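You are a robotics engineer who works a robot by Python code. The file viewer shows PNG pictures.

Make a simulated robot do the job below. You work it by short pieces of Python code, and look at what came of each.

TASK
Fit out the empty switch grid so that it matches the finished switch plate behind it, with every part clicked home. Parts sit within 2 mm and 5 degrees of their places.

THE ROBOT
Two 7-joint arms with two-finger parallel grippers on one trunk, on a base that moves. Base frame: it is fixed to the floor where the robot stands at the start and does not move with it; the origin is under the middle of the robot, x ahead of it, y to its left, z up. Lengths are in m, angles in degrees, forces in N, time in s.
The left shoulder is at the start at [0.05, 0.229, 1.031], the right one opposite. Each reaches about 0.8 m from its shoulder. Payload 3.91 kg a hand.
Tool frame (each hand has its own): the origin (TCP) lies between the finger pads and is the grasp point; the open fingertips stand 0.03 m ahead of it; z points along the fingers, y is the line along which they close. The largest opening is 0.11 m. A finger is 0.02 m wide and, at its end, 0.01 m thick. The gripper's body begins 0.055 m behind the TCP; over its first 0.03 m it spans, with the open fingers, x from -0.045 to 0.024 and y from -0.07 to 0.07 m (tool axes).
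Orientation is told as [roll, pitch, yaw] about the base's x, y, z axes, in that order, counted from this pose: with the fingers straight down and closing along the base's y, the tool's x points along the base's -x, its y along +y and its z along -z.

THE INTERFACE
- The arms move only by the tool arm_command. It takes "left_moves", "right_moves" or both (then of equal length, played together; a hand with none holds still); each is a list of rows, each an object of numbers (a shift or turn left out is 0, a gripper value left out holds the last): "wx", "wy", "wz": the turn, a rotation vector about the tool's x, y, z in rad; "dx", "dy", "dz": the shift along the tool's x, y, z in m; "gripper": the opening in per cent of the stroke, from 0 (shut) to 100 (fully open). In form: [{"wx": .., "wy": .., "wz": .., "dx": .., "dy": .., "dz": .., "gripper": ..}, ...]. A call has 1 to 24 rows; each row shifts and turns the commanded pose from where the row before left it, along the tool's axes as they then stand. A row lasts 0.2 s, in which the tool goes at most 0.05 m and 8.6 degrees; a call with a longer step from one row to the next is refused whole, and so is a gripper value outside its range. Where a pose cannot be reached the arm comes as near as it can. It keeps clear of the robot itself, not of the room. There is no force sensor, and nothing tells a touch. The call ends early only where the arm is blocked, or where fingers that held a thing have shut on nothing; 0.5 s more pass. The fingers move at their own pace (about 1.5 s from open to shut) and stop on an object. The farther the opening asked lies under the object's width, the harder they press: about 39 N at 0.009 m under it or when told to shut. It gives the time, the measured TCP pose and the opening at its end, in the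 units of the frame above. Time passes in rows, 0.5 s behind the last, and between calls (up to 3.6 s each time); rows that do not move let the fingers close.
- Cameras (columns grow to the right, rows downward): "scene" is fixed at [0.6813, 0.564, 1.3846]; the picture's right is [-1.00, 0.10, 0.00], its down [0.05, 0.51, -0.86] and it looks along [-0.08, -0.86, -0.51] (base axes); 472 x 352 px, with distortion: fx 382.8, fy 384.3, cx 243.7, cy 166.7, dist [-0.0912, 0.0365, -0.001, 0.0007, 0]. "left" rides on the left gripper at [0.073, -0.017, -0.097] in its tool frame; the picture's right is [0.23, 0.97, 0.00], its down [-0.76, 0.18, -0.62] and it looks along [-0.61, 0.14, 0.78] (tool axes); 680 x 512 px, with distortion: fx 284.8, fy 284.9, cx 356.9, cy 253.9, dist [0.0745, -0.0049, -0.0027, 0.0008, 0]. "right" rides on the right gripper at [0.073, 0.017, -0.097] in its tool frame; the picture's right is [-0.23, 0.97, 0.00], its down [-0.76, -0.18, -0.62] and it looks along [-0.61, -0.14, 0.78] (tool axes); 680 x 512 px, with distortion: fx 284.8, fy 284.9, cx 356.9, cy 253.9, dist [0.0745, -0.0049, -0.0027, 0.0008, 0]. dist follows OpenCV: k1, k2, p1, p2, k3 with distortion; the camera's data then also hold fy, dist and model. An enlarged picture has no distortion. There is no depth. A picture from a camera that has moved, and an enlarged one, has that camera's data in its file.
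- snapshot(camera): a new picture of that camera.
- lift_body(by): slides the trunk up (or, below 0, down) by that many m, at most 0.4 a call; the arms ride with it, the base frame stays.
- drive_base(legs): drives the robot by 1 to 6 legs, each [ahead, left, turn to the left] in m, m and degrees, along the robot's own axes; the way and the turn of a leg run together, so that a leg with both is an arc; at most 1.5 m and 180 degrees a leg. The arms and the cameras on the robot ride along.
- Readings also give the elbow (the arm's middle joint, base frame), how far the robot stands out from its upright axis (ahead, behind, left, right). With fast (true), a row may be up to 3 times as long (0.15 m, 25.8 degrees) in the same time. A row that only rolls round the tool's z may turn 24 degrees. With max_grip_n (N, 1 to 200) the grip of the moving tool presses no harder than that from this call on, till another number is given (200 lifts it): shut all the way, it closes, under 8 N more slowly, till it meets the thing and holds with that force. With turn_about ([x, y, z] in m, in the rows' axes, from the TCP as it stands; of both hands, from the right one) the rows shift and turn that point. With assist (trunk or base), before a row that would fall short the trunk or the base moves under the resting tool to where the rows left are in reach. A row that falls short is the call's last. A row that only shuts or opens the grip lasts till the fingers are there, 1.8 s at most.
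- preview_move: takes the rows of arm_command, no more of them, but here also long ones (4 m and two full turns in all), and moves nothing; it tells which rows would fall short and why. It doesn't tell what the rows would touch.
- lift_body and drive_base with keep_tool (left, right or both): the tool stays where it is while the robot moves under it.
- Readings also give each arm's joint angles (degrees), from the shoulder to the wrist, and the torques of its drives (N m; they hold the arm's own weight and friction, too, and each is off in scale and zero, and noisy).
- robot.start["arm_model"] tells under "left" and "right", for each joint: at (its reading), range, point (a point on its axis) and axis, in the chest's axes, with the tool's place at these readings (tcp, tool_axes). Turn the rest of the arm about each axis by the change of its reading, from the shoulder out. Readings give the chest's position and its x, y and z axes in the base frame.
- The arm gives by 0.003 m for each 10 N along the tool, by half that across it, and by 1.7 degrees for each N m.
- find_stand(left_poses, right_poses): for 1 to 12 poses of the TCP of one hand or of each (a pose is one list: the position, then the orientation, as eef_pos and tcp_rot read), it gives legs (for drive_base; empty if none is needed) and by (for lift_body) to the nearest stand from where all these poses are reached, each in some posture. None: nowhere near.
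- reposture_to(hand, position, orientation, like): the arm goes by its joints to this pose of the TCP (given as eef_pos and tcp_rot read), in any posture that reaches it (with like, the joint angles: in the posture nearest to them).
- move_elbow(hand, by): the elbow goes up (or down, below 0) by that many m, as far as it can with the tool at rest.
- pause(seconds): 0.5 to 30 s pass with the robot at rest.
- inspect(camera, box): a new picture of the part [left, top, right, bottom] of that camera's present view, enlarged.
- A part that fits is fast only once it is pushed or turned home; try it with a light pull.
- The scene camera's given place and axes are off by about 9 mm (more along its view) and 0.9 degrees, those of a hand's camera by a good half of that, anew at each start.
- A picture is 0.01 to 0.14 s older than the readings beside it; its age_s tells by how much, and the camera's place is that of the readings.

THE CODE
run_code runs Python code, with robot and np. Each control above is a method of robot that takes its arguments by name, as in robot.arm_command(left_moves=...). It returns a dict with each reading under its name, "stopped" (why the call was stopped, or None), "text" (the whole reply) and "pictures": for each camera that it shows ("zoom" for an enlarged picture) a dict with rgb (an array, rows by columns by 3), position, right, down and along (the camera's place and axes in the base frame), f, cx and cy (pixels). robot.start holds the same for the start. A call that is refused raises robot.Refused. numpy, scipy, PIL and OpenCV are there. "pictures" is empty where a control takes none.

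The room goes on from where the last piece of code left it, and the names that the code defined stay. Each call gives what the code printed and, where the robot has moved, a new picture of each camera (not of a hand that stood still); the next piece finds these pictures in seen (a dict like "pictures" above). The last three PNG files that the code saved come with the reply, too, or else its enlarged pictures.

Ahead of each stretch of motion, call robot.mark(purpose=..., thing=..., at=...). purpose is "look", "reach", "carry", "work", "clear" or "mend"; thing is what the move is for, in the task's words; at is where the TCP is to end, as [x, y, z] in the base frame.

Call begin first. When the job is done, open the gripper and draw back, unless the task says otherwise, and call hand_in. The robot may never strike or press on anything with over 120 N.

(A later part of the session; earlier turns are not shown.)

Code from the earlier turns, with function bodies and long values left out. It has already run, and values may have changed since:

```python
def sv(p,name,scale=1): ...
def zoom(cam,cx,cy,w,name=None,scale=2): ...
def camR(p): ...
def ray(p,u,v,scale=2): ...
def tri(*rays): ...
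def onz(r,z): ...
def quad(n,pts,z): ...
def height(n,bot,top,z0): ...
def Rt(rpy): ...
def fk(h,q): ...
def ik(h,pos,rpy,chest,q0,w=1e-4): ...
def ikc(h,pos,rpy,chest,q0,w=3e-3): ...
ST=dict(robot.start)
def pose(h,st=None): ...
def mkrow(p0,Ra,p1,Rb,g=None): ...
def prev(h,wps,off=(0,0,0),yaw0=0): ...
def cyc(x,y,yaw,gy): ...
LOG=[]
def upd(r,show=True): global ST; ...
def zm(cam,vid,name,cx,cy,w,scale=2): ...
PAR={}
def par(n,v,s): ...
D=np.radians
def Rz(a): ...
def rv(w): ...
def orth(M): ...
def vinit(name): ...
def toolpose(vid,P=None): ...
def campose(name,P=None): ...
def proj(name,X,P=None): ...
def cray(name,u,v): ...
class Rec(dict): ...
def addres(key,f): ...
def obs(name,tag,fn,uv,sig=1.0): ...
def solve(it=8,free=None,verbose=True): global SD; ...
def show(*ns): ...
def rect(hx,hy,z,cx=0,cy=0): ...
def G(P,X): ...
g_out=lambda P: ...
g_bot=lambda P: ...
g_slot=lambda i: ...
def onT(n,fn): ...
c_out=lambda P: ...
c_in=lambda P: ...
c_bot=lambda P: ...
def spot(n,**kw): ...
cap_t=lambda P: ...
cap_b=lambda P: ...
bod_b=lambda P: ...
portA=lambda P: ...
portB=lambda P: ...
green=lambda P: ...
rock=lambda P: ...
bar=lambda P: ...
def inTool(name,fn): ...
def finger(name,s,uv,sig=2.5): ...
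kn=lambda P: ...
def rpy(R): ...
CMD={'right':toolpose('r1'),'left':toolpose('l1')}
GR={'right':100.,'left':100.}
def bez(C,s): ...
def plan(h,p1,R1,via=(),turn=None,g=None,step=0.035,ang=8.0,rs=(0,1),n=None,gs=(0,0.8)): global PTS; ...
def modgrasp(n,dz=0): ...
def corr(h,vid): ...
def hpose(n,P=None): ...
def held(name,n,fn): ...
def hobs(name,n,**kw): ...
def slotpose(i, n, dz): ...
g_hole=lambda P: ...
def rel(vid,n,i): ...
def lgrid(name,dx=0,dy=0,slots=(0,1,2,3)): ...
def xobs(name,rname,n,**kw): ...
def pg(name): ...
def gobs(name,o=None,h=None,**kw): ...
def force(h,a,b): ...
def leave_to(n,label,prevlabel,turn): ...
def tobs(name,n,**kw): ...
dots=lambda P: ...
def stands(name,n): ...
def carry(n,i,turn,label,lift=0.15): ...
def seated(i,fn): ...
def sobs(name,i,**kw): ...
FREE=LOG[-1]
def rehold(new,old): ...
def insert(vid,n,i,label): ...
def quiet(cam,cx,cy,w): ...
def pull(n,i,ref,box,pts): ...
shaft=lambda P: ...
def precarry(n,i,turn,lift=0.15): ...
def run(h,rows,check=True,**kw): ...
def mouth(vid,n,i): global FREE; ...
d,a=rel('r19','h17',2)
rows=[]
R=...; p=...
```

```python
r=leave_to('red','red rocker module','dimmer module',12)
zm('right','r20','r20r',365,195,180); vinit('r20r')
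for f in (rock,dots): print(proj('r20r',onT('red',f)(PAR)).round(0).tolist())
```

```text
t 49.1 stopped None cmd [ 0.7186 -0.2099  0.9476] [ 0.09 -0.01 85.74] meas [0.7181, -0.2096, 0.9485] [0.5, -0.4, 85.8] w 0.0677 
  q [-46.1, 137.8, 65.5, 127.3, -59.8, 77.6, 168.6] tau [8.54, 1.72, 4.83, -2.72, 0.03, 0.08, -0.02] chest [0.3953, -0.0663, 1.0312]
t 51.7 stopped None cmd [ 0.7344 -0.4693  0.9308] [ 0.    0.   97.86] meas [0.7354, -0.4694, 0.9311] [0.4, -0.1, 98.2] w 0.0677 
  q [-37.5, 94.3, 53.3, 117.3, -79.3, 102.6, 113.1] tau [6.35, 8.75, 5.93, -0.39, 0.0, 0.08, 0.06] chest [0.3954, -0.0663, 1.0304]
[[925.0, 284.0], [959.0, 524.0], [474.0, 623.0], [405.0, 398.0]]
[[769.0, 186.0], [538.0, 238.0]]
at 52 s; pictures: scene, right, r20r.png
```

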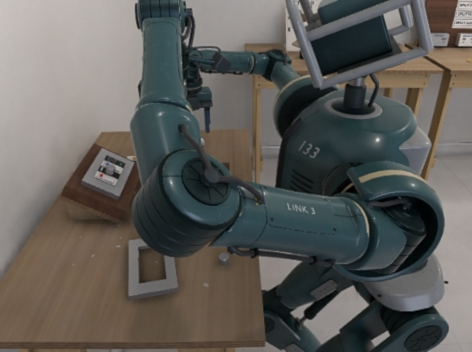

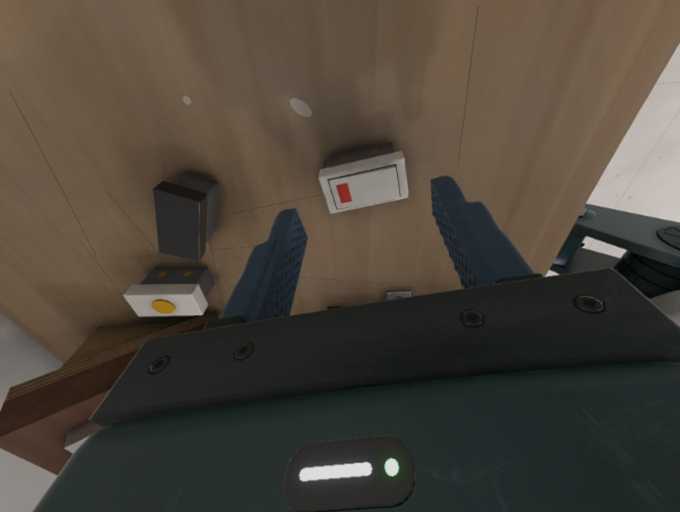

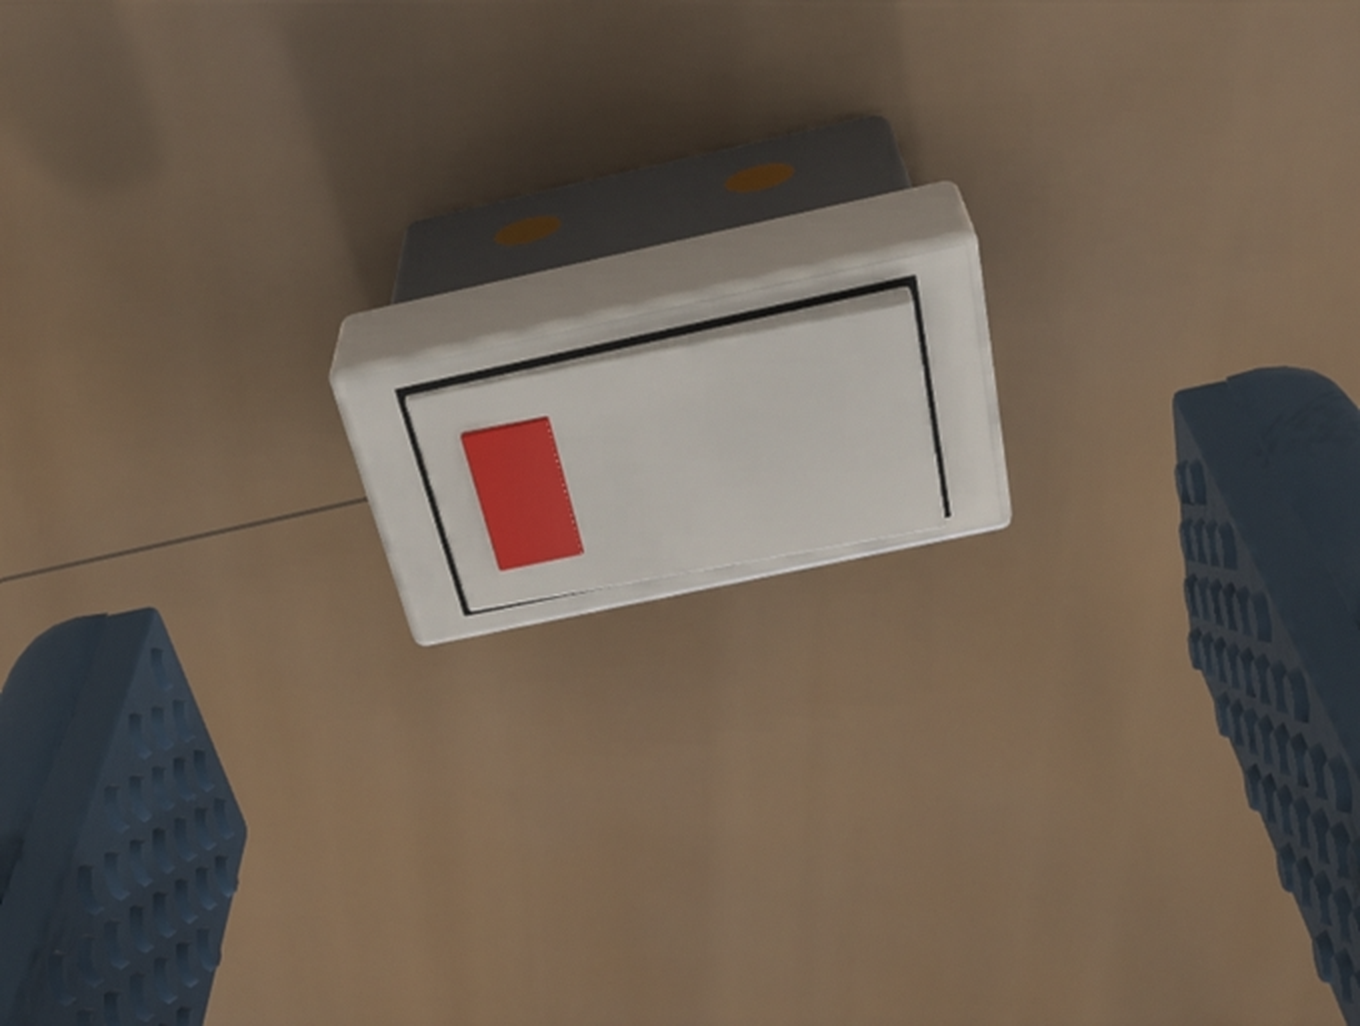

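```python
tobs('r20r','red',ct=[(976,233),(1013,526),(420,648),(329,374)],r=[(916,275),(951,517),(465,616),(395,390)],cb=[(956,178),None,None,(344,318)],d=[(760,178),(528,231)])
solve(2); show('red'); corr('right','r20'); print(CMD['right'][0])
p,R=modgrasp('red',-0.0095)
r=run('right',plan('right',p,R,step=0.015)+[dict(gripper=34)])
zm('right','r21','r21r',365,205,180);
```

```text
bad: [(('r2d', 'ct'), 1.3), (('l4g', ('h3', 'A')), 1.4), (('p1', ('usb', 'd')), 1.5), (('l18g', ('h17', 's')), 1.5)]
red [ 734.52 -469.36  137.72] +- [0.2  0.23 1.63]
[ 0.7357 -0.4685  0.9308]
t 53.6 stopped None cmd [ 0.7345 -0.4694  0.8963] [ 0.    0.   97.89] meas [0.7356, -0.4687, 0.8965] [-0.1, 0.0, 97.6] w 0.0489 
  q [-39.7, 92.3, 49.8, 119.2, -83.5, 97.9, 113.3] tau [5.99, 8.01, 5.89, -0.24, 0.0, 0.02, -0.01] chest [0.3954, -0.0664, 1.0304]
at 54 s; pictures: scene, right, r21r.png
```

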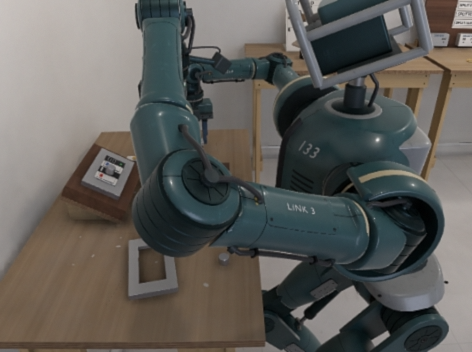

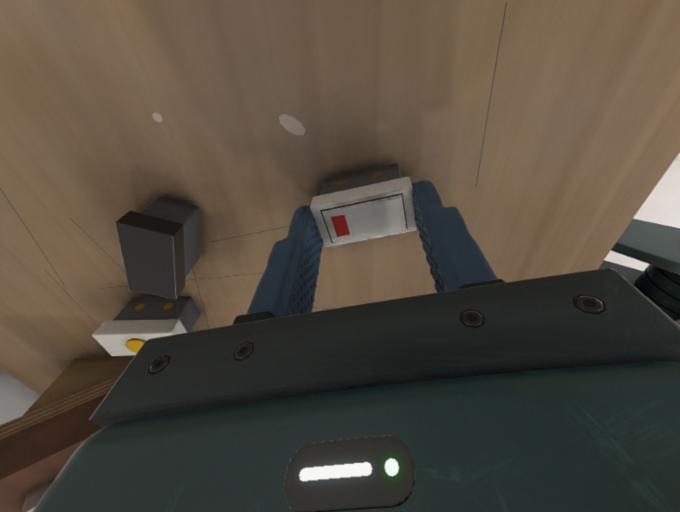

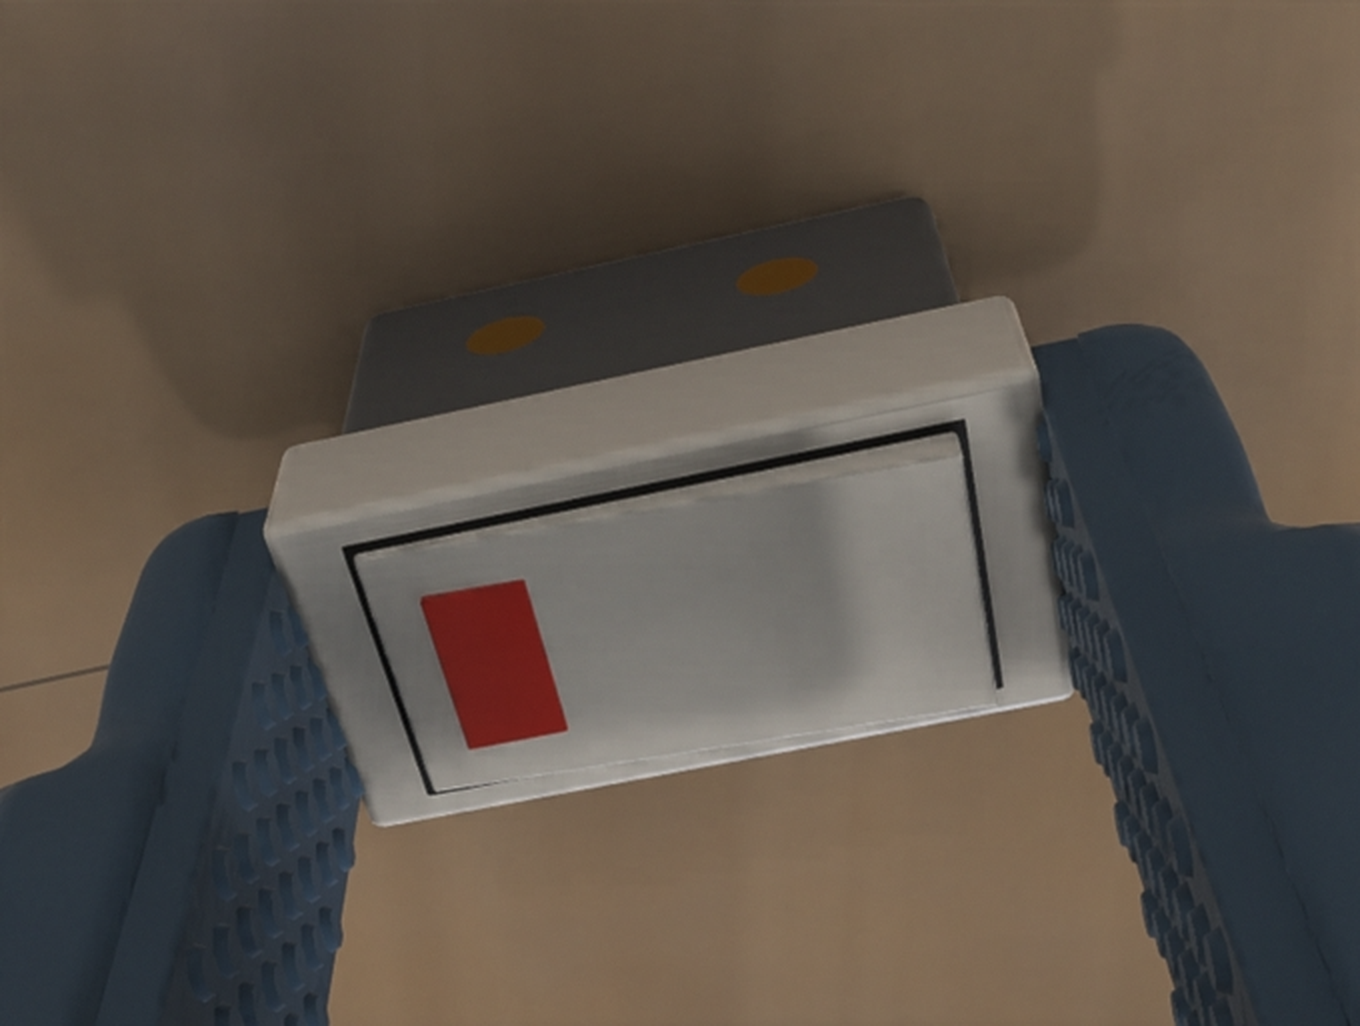

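```python
xobs('r21r','r21r','h21',ct=[(1038,368),(1076,697),(375,829),(262,532)],r=[(965,419),(1003,687),(428,796),(341,548)],cb=[(1011,293),None,None,(284,450)],bb=[(924,193),None,None,(367,319)],d=[(777,276),(506,335)])
stands('r21r','h21'); solve(2); show('h21')
p,R=slotpose(3,'h21',0.016); p0=CMD['right'][0]
rows=plan('right',p,R,via=[p0+[0,0,0.11],p+[0,0,0.065]],rs=(0.05,0.9),step=0.025); print(PTS)
t=robot.preview_move(right_moves=rows+[dict(dz=0.016)]*3)['text']; print(t)
if 'every row' in t:
    robot.mark(purpose='carry',thing='red rocker module to the switch grid',at=slotpose(3,'h21',-0.024)[0].round(4).tolist())
    r=run('right',rows,check=False)
    zm('right','r22','r22g',365,150,320); vinit('r22g')
```

```text
bad: [(('r2d', 'ct'), 1.3), (('l4g', ('h3', 'A')), 1.4), (('p1', ('usb', 'd')), 1.6), (('l18g', ('h17', 's')), 1.5)]
h21 [ 0.37  0.03 55.55  1.33 -2.72  0.13] +- [0.18 0.09 0.3  2.79 3.26 2.38]
[[ 0.7345 -0.4681  0.9085 97.891 ]
 [ 0.734  -0.4587  0.931  96.9655]
 [ 0.7332 -0.4422  0.9492 95.935 ]
 [ 0.7322 -0.4221  0.9631 94.9922]
 [ 0.7311 -0.4     0.9739 94.1188]
 [ 0.7299 -0.3769  0.982  93.2918]
 [ 0.7287 -0.3531  0.9881 92.4913]
 [ 0.7275 -0.3289  0.9924 91.7006]
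 [ 0.7263 -0.3045  0.995  90.9034]
 [ 0.7251 -0.28    0.9959 90.0813]
 [ 0.7239 -0.2555  0.9949 89.2096]
 [ 0.7227 -0.2312  0.9914 88.2475]
 [ 0.7215 -0.2078  0.9841 87.1119]
 [ 0.7205 -0.1886  0.9694 86.0955]
 [ 0.7204 -0.1851  0.9578 86.0955]]
every row is in reach
t 57.0 stopped None cmd [ 0.7204 -0.1851  0.9578] [ 0.08  0.16 86.1 ] meas [0.7207, -0.1829, 0.9574] [-0.2, 0.0, 86.2] w 0.0488 
  q [-45.5, 143.6, 67.0, 124.6, -57.6, 76.5, 170.3] tau [9.16, 0.87, 4.68, -2.55, -0.01, -0.02, 0.0] chest [0.3955, -0.0664, 1.0309]
at 57 s; pictures: scene, right, r22g.png
```

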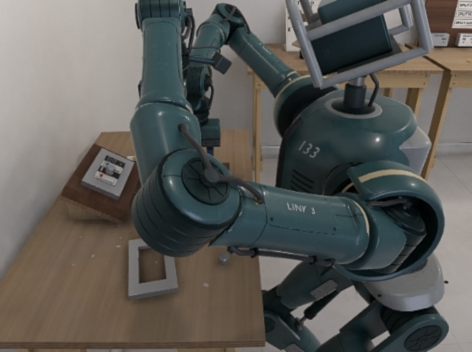

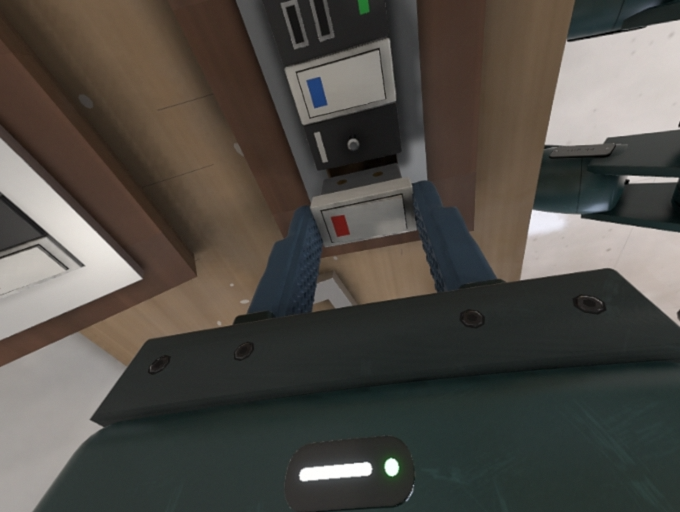

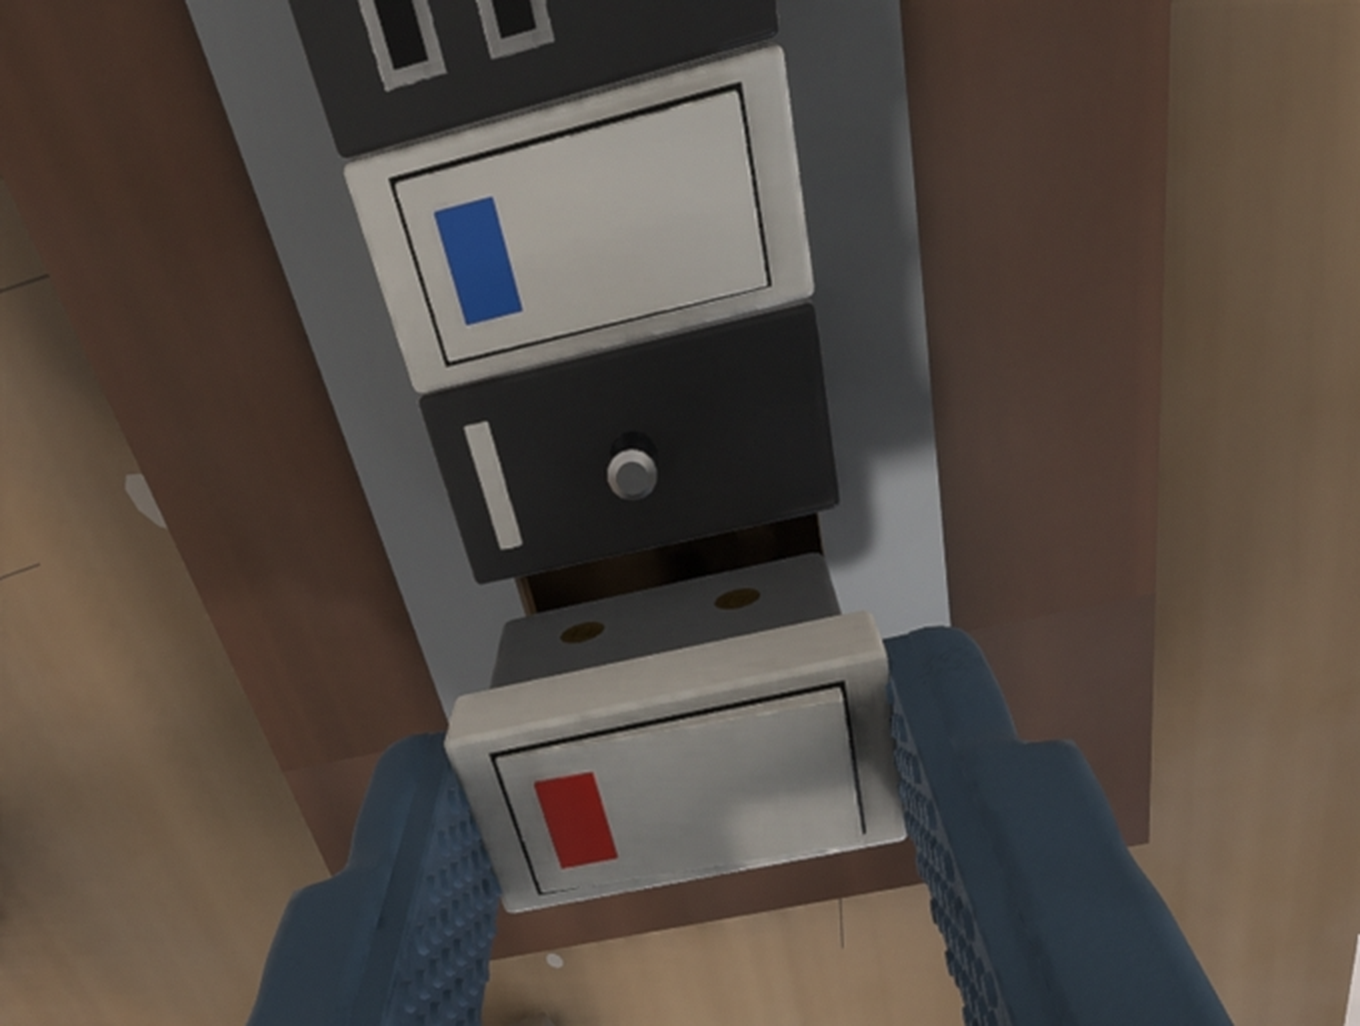

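```python
rehold('h22','h21')
sobs('r19g',2,b=[(530,677),(566,785),(543,789),(506,682)],s=[(682,744)])
spot('sg',r22g=(40,564)); spot('sk',r22g=(843,948),knob=(373,249))
sobs('r22g',0,A=[None,(445,73),(385,91),None],B=[None,(553,41),(492,59),None]); sobs('r22g',1,r=[(742,83),(772,286),(445,367),(388,179)]); sobs('r22g',2,b=[(488,421),(523,545),(500,550),(463,427)],s=[(632,477)])
xobs('r22g','r22g','h22',r=[(845,681),(866,834),(538,895),(490,755)],d=[(737,598),(582,632)],cb=[(872,611),None,None,(456,699)])
solve(2); show('seat1','seat2','h22'); rel('r22','h22',3)
mouth('r22','h22',3)
zm('right','r23','r23g',365,150,320); vinit('r23g'); zm('left','l23','l23g',110,60,220);
```

```text
bad: [(('r2d', 'ct'), 1.3), (('l4g', ('h3', 'A')), 1.4), (('p1', ('usb', 'd')), 1.6), (('l18g', ('h17', 's')), 1.5)]
seat1 [  0.12  -0.09 -23.26   0.46   0.57  -1.98] +- [0.17 0.19 0.31 4.67 4.58 2.15]
seat2 [  0.26  -0.12 -23.31   2.46   0.32  -0.35] +- [0.2  0.26 0.41 4.54 4.33 4.57]
h22 [ 0.53 -0.02 55.56  1.99  3.77  1.09] +- [0.19 0.1  0.25 3.38 4.95 2.66]
underside in slot frame mm [ 0.55  1.26 15.91] rot [-0.28 -0.36  0.06] tool [ 0.7206 -0.1838  0.9577] [-0.25  0.06 86.21]
every row is in reach
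t 57.9 stopped None cmd [ 0.7203 -0.1853  0.9438] [ 0.11 -0.22 86.15] meas [0.7208, -0.1866, 0.9447] [0.3, 0.0, 85.6] w 0.0488 
  q [-46.4, 143.4, 65.3, 125.5, -59.0, 74.8, 170.9] tau [9.09, 0.73, 4.78, -2.5, -0.04, -0.01, 0.01] chest [0.3955, -0.0664, 1.0309]
at 58 s; pictures: scene, right, r23g.png, l23g.png
```

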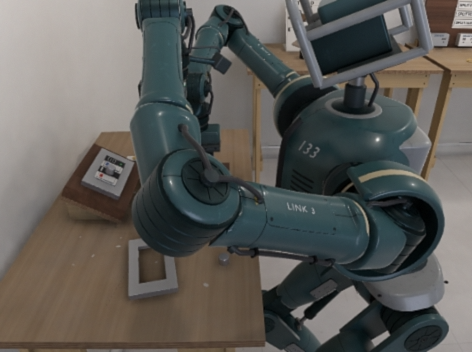

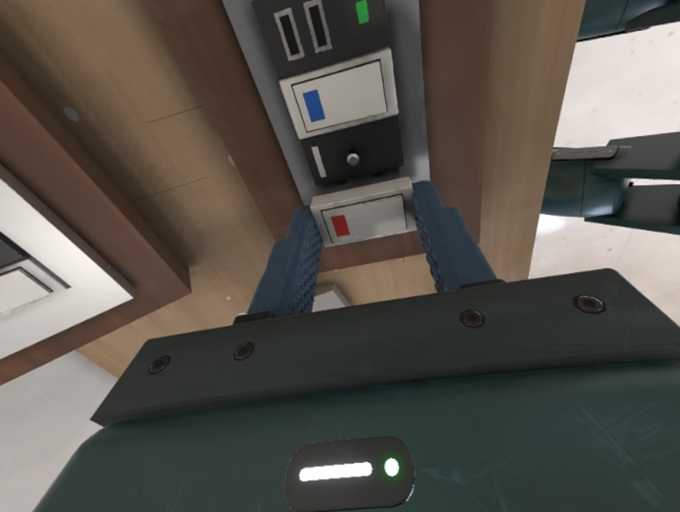

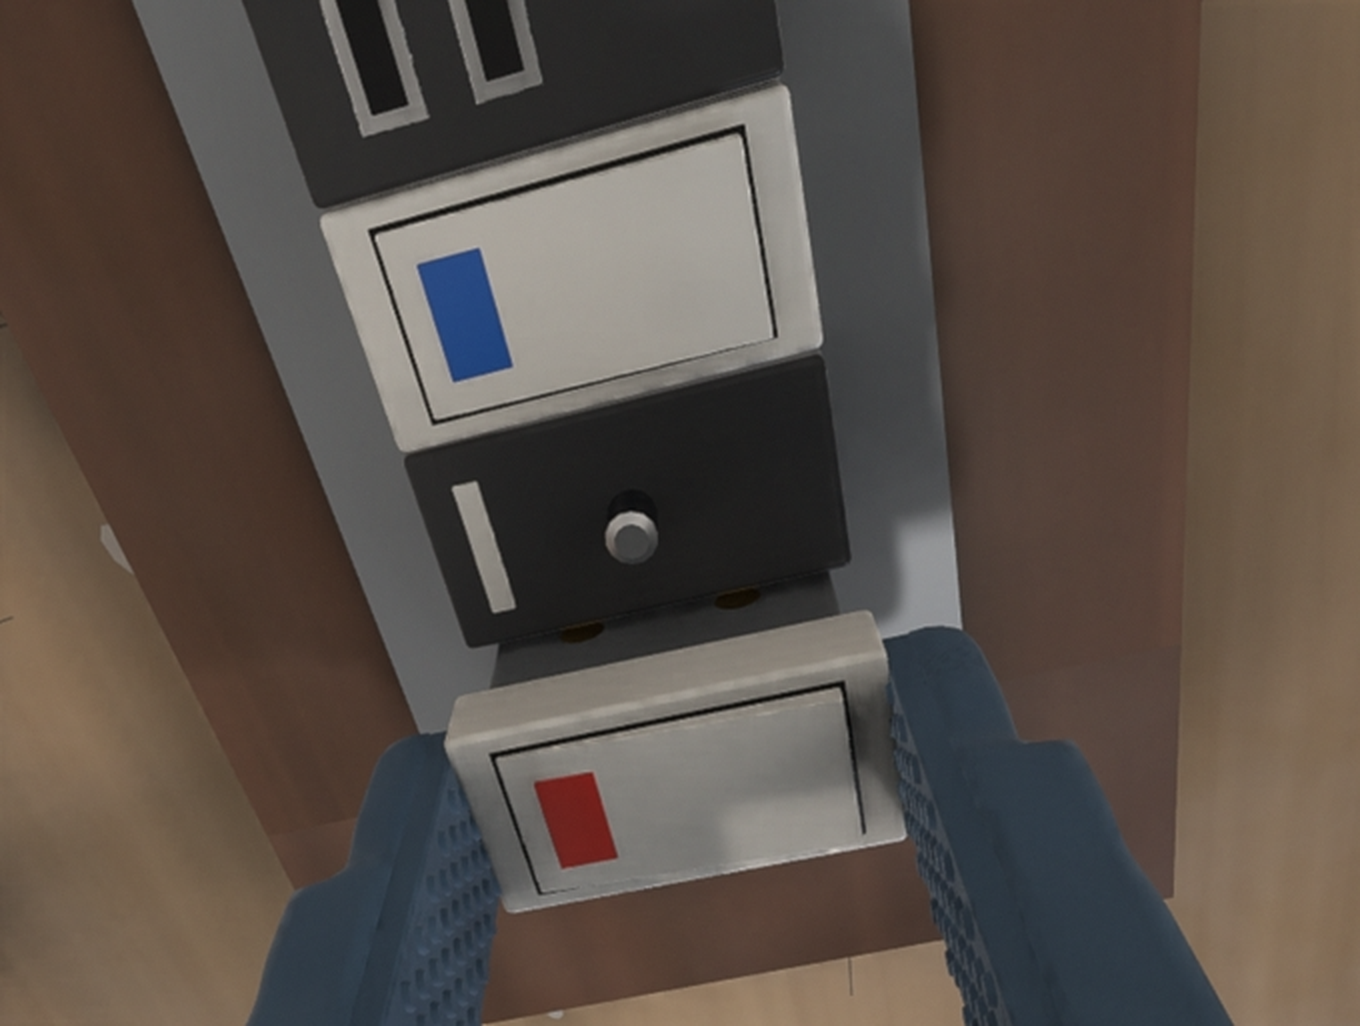

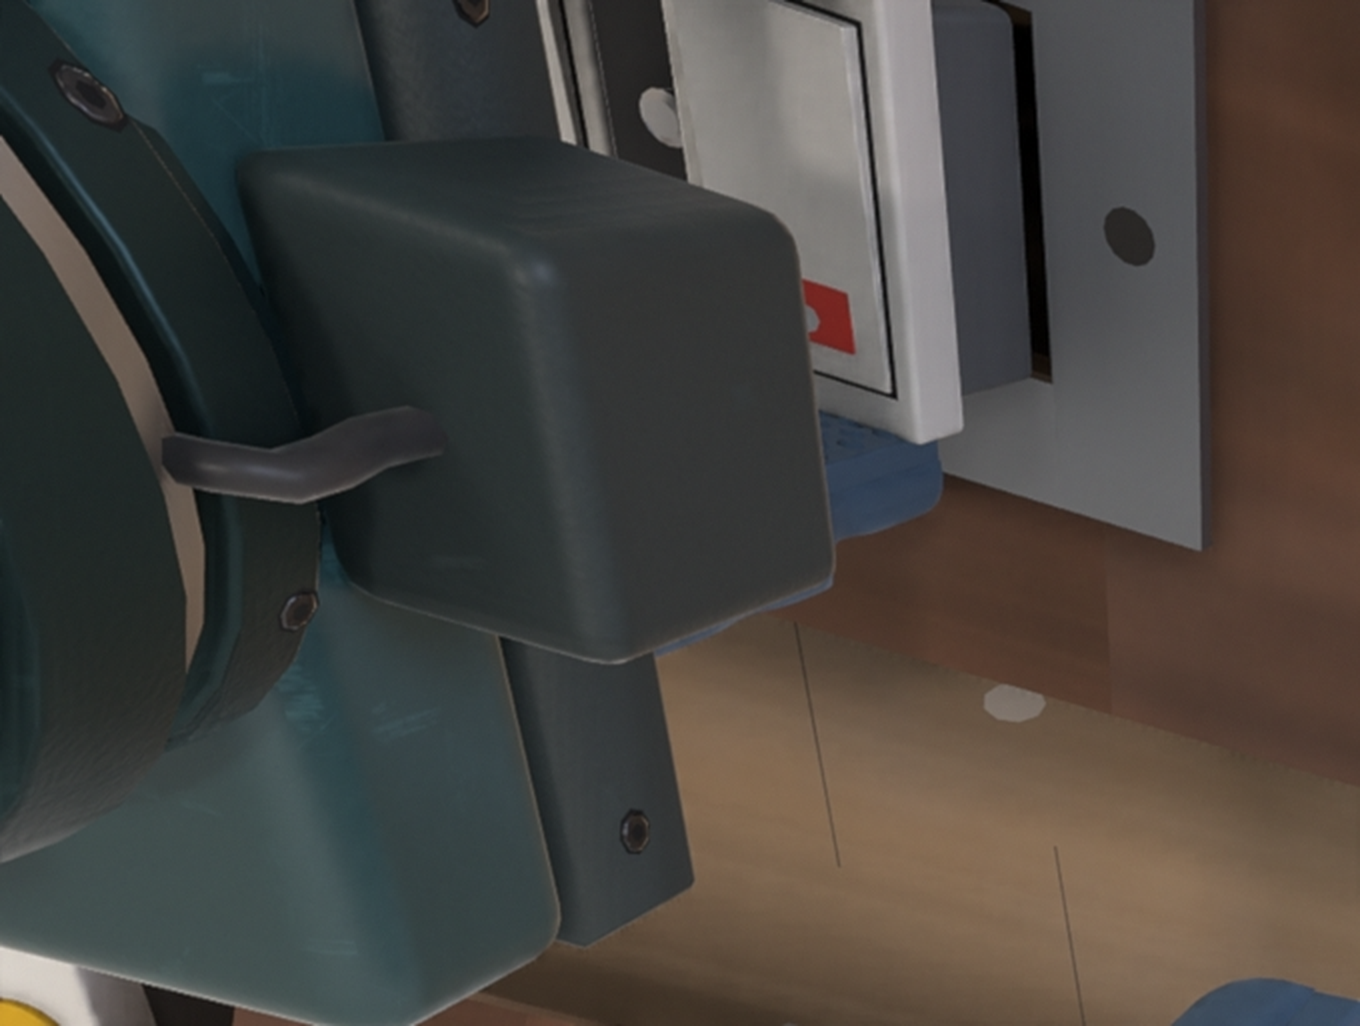

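```python
spot('sg',r23g=(13,618)); spot('sk',r23g=(851,995))
sobs('r23g',0,A=[None,(429,118),(362,137),None],B=[None,(543,84),(477,104),None]); sobs('r23g',1,r=[(745,124),(778,337),(431,425),(368,230)]); sobs('r23g',2,b=[(477,481),(516,608),(493,613),(451,487)],s=[(631,542)])
gobs('l23g',o=[None,None,(1202,550),None],h=[None,(1129,236)],s3=[None,(1031,12),(1053,383),None]); spot('se',l23g=(839,867)); spot('sg',l23g=(1055,847))
xobs('l23g','r23g','h22',r=[None,(862,22),(897,400),None],cb=[None,None,(964,431),None],bb=[None,(1012,9),(1033,377),None])
solve(2); d,a=rel('r23','h22',3)
if np.abs(d[:2]).max()<0.0013:
    insert('r23','h22',3,'red rocker module')
    zm('right','r24','r24g',365,165,340); vinit('r24g')
```

```text
bad: [(('r2d', 'ct'), 1.3), (('l4g', ('h3', 'A')), 1.4), (('p1', ('usb', 'd')), 1.6), (('l18g', ('h17', 's')), 1.5)]
underside in slot frame mm [ 0.1  -1.41  2.18] rot [-0.31  0.3  -0.47] tool [ 0.7206 -0.1865  0.9441] [ 0.34  0.06 85.7 ]
at 58 s; pictures: none, as the robot has not moved
```

```python
insert('r23','h22',3,'red rocker module')
zm('right','r24','r24g',365,165,340); vinit('r24g')
```

```text
t 58.9 stopped None cmd [ 0.7203 -0.1854  0.9359] [ 0.05 -0.26 86.17] meas [0.721, -0.185, 0.9351] [0.4, -0.3, 86.3] w 0.0488 
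  q [-47.1, 143.5, 64.4, 126.1, -60.2, 73.3, 170.9] tau [9.39, 1.75, 4.89, -2.62, 0.04, -0.13, -0.01] chest [0.3954, -0.0664, 1.0309]
[ 0.18 -1.4  -0.18  0.12 -0.01 -0.02]
t 60.3 stopped None cmd [ 0.7203 -0.1854  0.9119] [ 0.05 -0.26 86.17] meas [0.7197, -0.1857, 0.918] [0.0, -0.2, 86.1] w 0.0488 
  q [-49.1, 143.8, 63.3, 127.3, -63.3, 71.3, 172.3] tau [6.11, 2.77, 1.72, -0.67, -0.17, -0.54, 0.04] chest [0.3952, -0.0659, 1.0303]
[-0.54 -2.98 14.6   0.07  0.11  0.01]
at 60 s; pictures: scene, right, r24g.png
```

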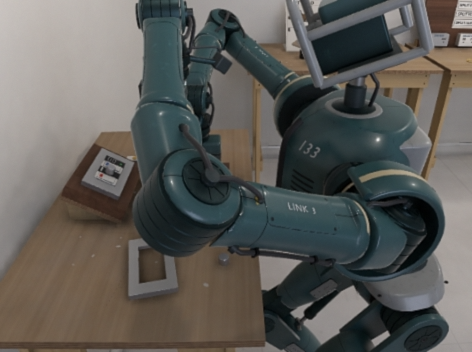

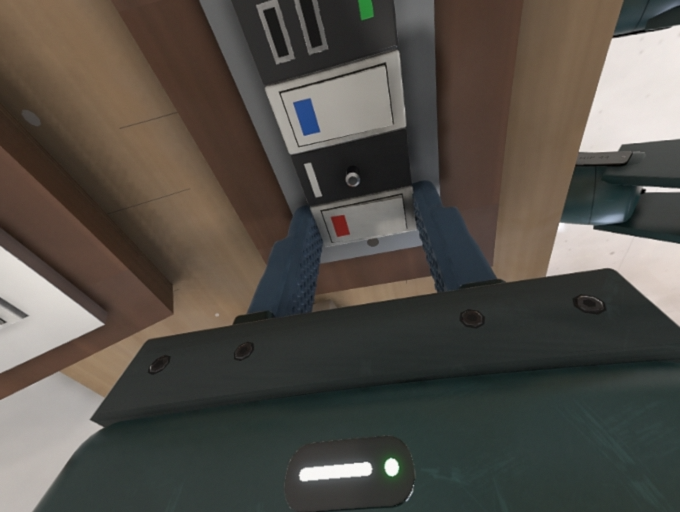

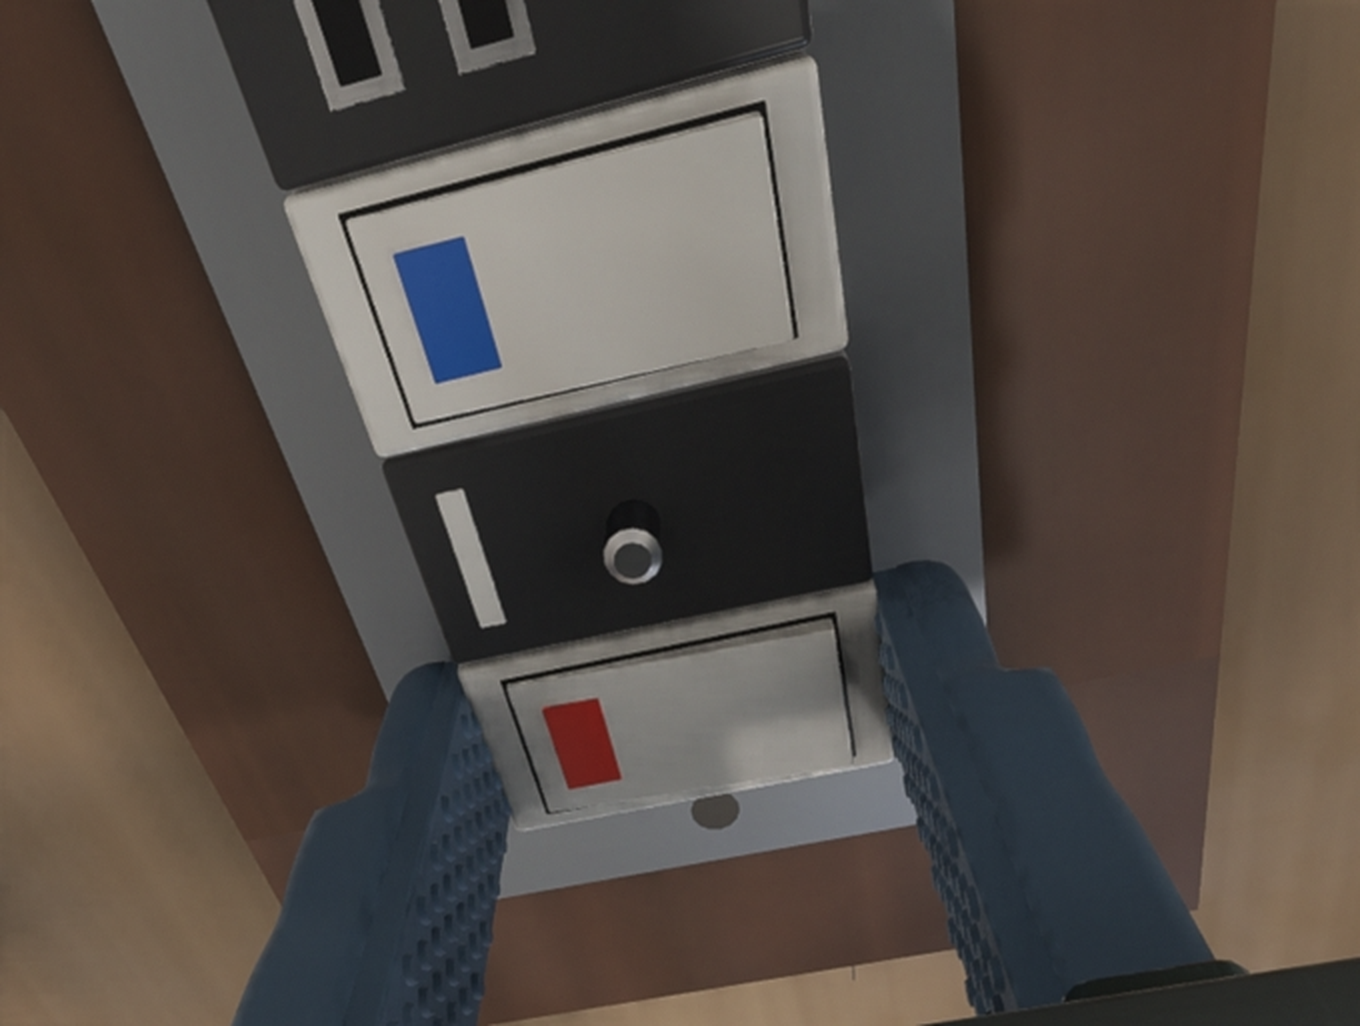

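```python
spot('sk',r24g=(853,979)); gobs('r24g',h=[None,(715,810)])
sobs('r24g',0,A=[None,(405,90),(331,111),None],B=[None,(536,53),(461,74),None]); sobs('r24g',1,r=[(766,100),(799,338),(412,429),(337,215)]); sobs('r24g',2,b=[(463,488),(507,623),(481,629),(434,495)],s=[(632,560)])
sobs('r24g',3,r=[(835,612),(856,756),(546,814),(501,682)])
solve(2); d,a=rel('r24','h22',3); show('cov','cd','knob','m_left','T')
if d[2]<-0.0231: print('holds',pull('h22',3,'r24g',(365,165,340),[(766,100),(337,215),(632,560)]))
def covgrasp(dz):
    m=PAR['cov']; return np.array([m[0],m[1],PAR['T'][0]+PAR['cd'][4]+0.03+dz]),Rt([0,0,np.degrees(m[2])+90])
corr('left','l23')
keep=CMD['right']; p0=keep[0]+[0,0,0.03]; CMD['right']=(p0,keep[1])
PK=np.array([0.70,-0.44,1.10])
p,R=covgrasp(0.028); LR=plan('left',p,R,via=[p+[0,0,0.09]]); print(len(LR))
RR=plan('right',PK,keep[1],via=[p0+[0,-0.03,0.13]],n=len(LR)); CMD['right']=keep
print(robot.preview_move(right_moves=[dict(dz=-0.03)]+RR,left_moves=[dict(dz=0)]+LR)['text'])
```

```text
bad: [(('r2d', 'ct'), 1.3), (('l4g', ('h3', 'A')), 1.4), (('p1', ('usb', 'd')), 1.7), (('l18g', ('h17', 's')), 1.5)]
underside in slot frame mm [  0.25  -0.09 -23.42] rot [ 0.04 -0.01  0.08] tool [ 0.7205 -0.1855  0.9185] [ 0.03 -0.29 86.25]
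cov [814.03   2.81 152.98] +- [0.27 0.26 1.01]
cd [43.75 75.67 25.54 51.03 12.36] +- [0.08 0.1  0.09 0.11 0.17]
knob [672.99   3.89  15.77] +- [0.28 0.33 0.32]
m_left [ 0.08  4.38 -1.34  1.72  2.13 -2.43] +- [0.22 0.19 0.29 0.98 1.09 0.77]
T [840.54] +- [0.24]
t 61.0 stopped None cmd [ 0.7203 -0.1854  0.9204] [ 0.04 -0.25 86.17] meas [0.7198, -0.1857, 0.9181] [0.1, -0.3, 86.3] w 0.0488 
  q [-48.7, 143.8, 63.2, 127.3, -62.9, 71.3, 172.1] tau [11.04, -0.02, 6.13, -3.48, 0.11, 0.19, -0.03] chest [0.3954, -0.0652, 1.0305]
[ 0.44  1.14 -7.58 -0.04 -0.08 -0.01]
[[0.9, -0.1], [1.0, -0.3], [0.8, -0.4]]
holds True
14
every row is in reach
at 61 s; pictures: scene, 171_zoom.png
```

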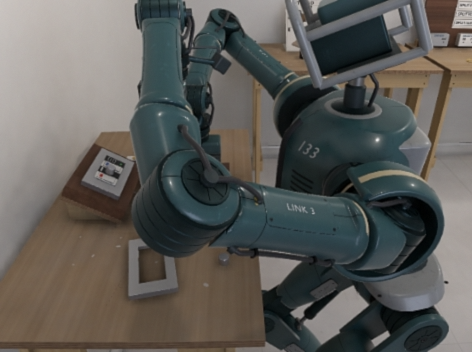

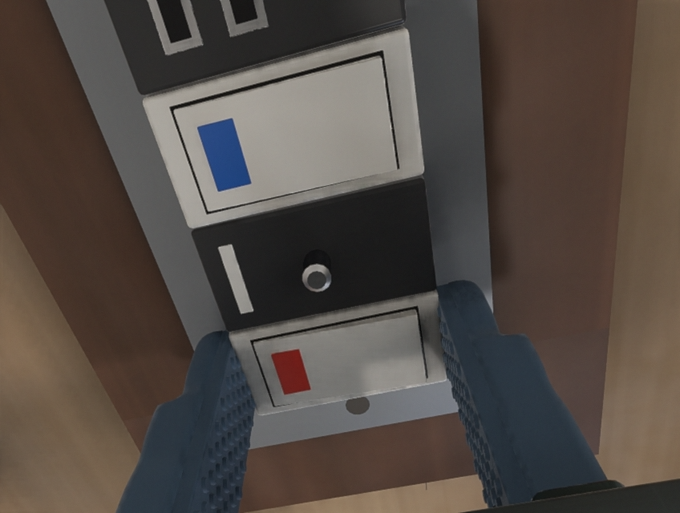

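```python
def adv(h,rows):
    p,R=CMD[h]
    for x in rows:
        p=p+R@np.array([x.get('dx',0),x.get('dy',0),x.get('dz',0)]); R=R@rv([x.get('wx',0),x.get('wy',0),x.get('wz',0)])
        if 'gripper' in x: GR[h]=x['gripper']
    CMD[h]=(p,R)
robot.mark(purpose='clear',thing='red rocker module',at=PK.tolist())
GR['right']=62
r=run('right',[dict(gripper=62)]+plan('right',p0,CMD['right'][1],n=2))
RR=plan('right',PK,CMD['right'][1],via=[p0+[0,-0.06,0.10]],n=len(LR),g=100)
robot.mark(purpose='reach',thing='cover plate',at=covgrasp(-0.009)[0].round(4).tolist())
r=upd(robot.arm_command(left_moves=LR,right_moves=RR)); adv('left',LR); adv('right',RR); print(CMD['left'][0],CMD['right'][0])
zm('left','l25','l25c',350,190,340); vinit('l25c'); zm('right','r25','r25g',375,265,114); vinit('r25g')
for f in (c_out,c_in): print(proj('l25c',onT('cov',f)(PAR)).round(0).tolist())
```

```text
t 62.2 stopped None cmd [ 0.7203 -0.1854  0.9504] [ 0.04 -0.25 86.17] meas [0.7205, -0.1846, 0.9509] [0.1, -0.4, 86.3] w 0.0677 
  q [-45.2, 143.3, 65.3, 125.2, -57.9, 74.8, 169.7] tau [9.45, 0.97, 4.85, -2.75, 0.03, 0.04, -0.04] chest [0.3949, -0.0652, 1.0309]
time_s: 65.4
left_eef_pos: [0.8138, 0.002, 0.9119]
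left_tcp_rot: [0.1, -0.3, 98.6]
left_gripper_width: 0.1099
left_joint angles: [113.5, 26.5, -104.8, 104.1, -70.4, 81.7, -7.6]
left_joint torques: [12.09, -0.13, 5.48, -2.36, -0.05, -0.04, 0.05]
left_elbow: [0.7129, 0.2843, 1.1392]
right_eef_pos: [0.7012, -0.4415, 1.0998]
right_tcp_rot: [-0.1, -0.7, 86.5]
right_gripper_width: 0.11
right_joint angles: [-3.0, 112.3, 38.8, 107.5, -54.6, 113.2, 126.9]
right_joint torques: [4.59, 9.85, 5.09, -2.3, -0.08, 0.02, 0.04]
right_elbow: [0.4612, -0.5781, 1.1571]
left joints allow a turn about the tool's z of: [160.0, -200.0]
right joints allow a turn about the tool's z of: [70.0, -300.0]
trunk travel left (down, up): [-0.251, 0.252]
robot x, y, heading: [0.395, -0.0686, -0.1]
stands out: [0.488, 0.295, 0.412, 0.581]
chest position: [0.3949, -0.0652, 1.0308]
chest axes: [[1.0, -0.006, 0.0], [0.006, 1.0, 0.0], [0.0, 0.0, 1.0]]
[0.814  0.0028 0.9109] [ 0.7  -0.44  1.1 ]
[[1206.0, -42.0], [818.0, 901.0], [347.0, 822.0], [406.0, -282.0]]
[[970.0, 157.0], [757.0, 787.0], [463.0, 734.0], [552.0, 46.0]]
at 65 s; pictures: scene, right, left, l25c.png, r25g.png
```

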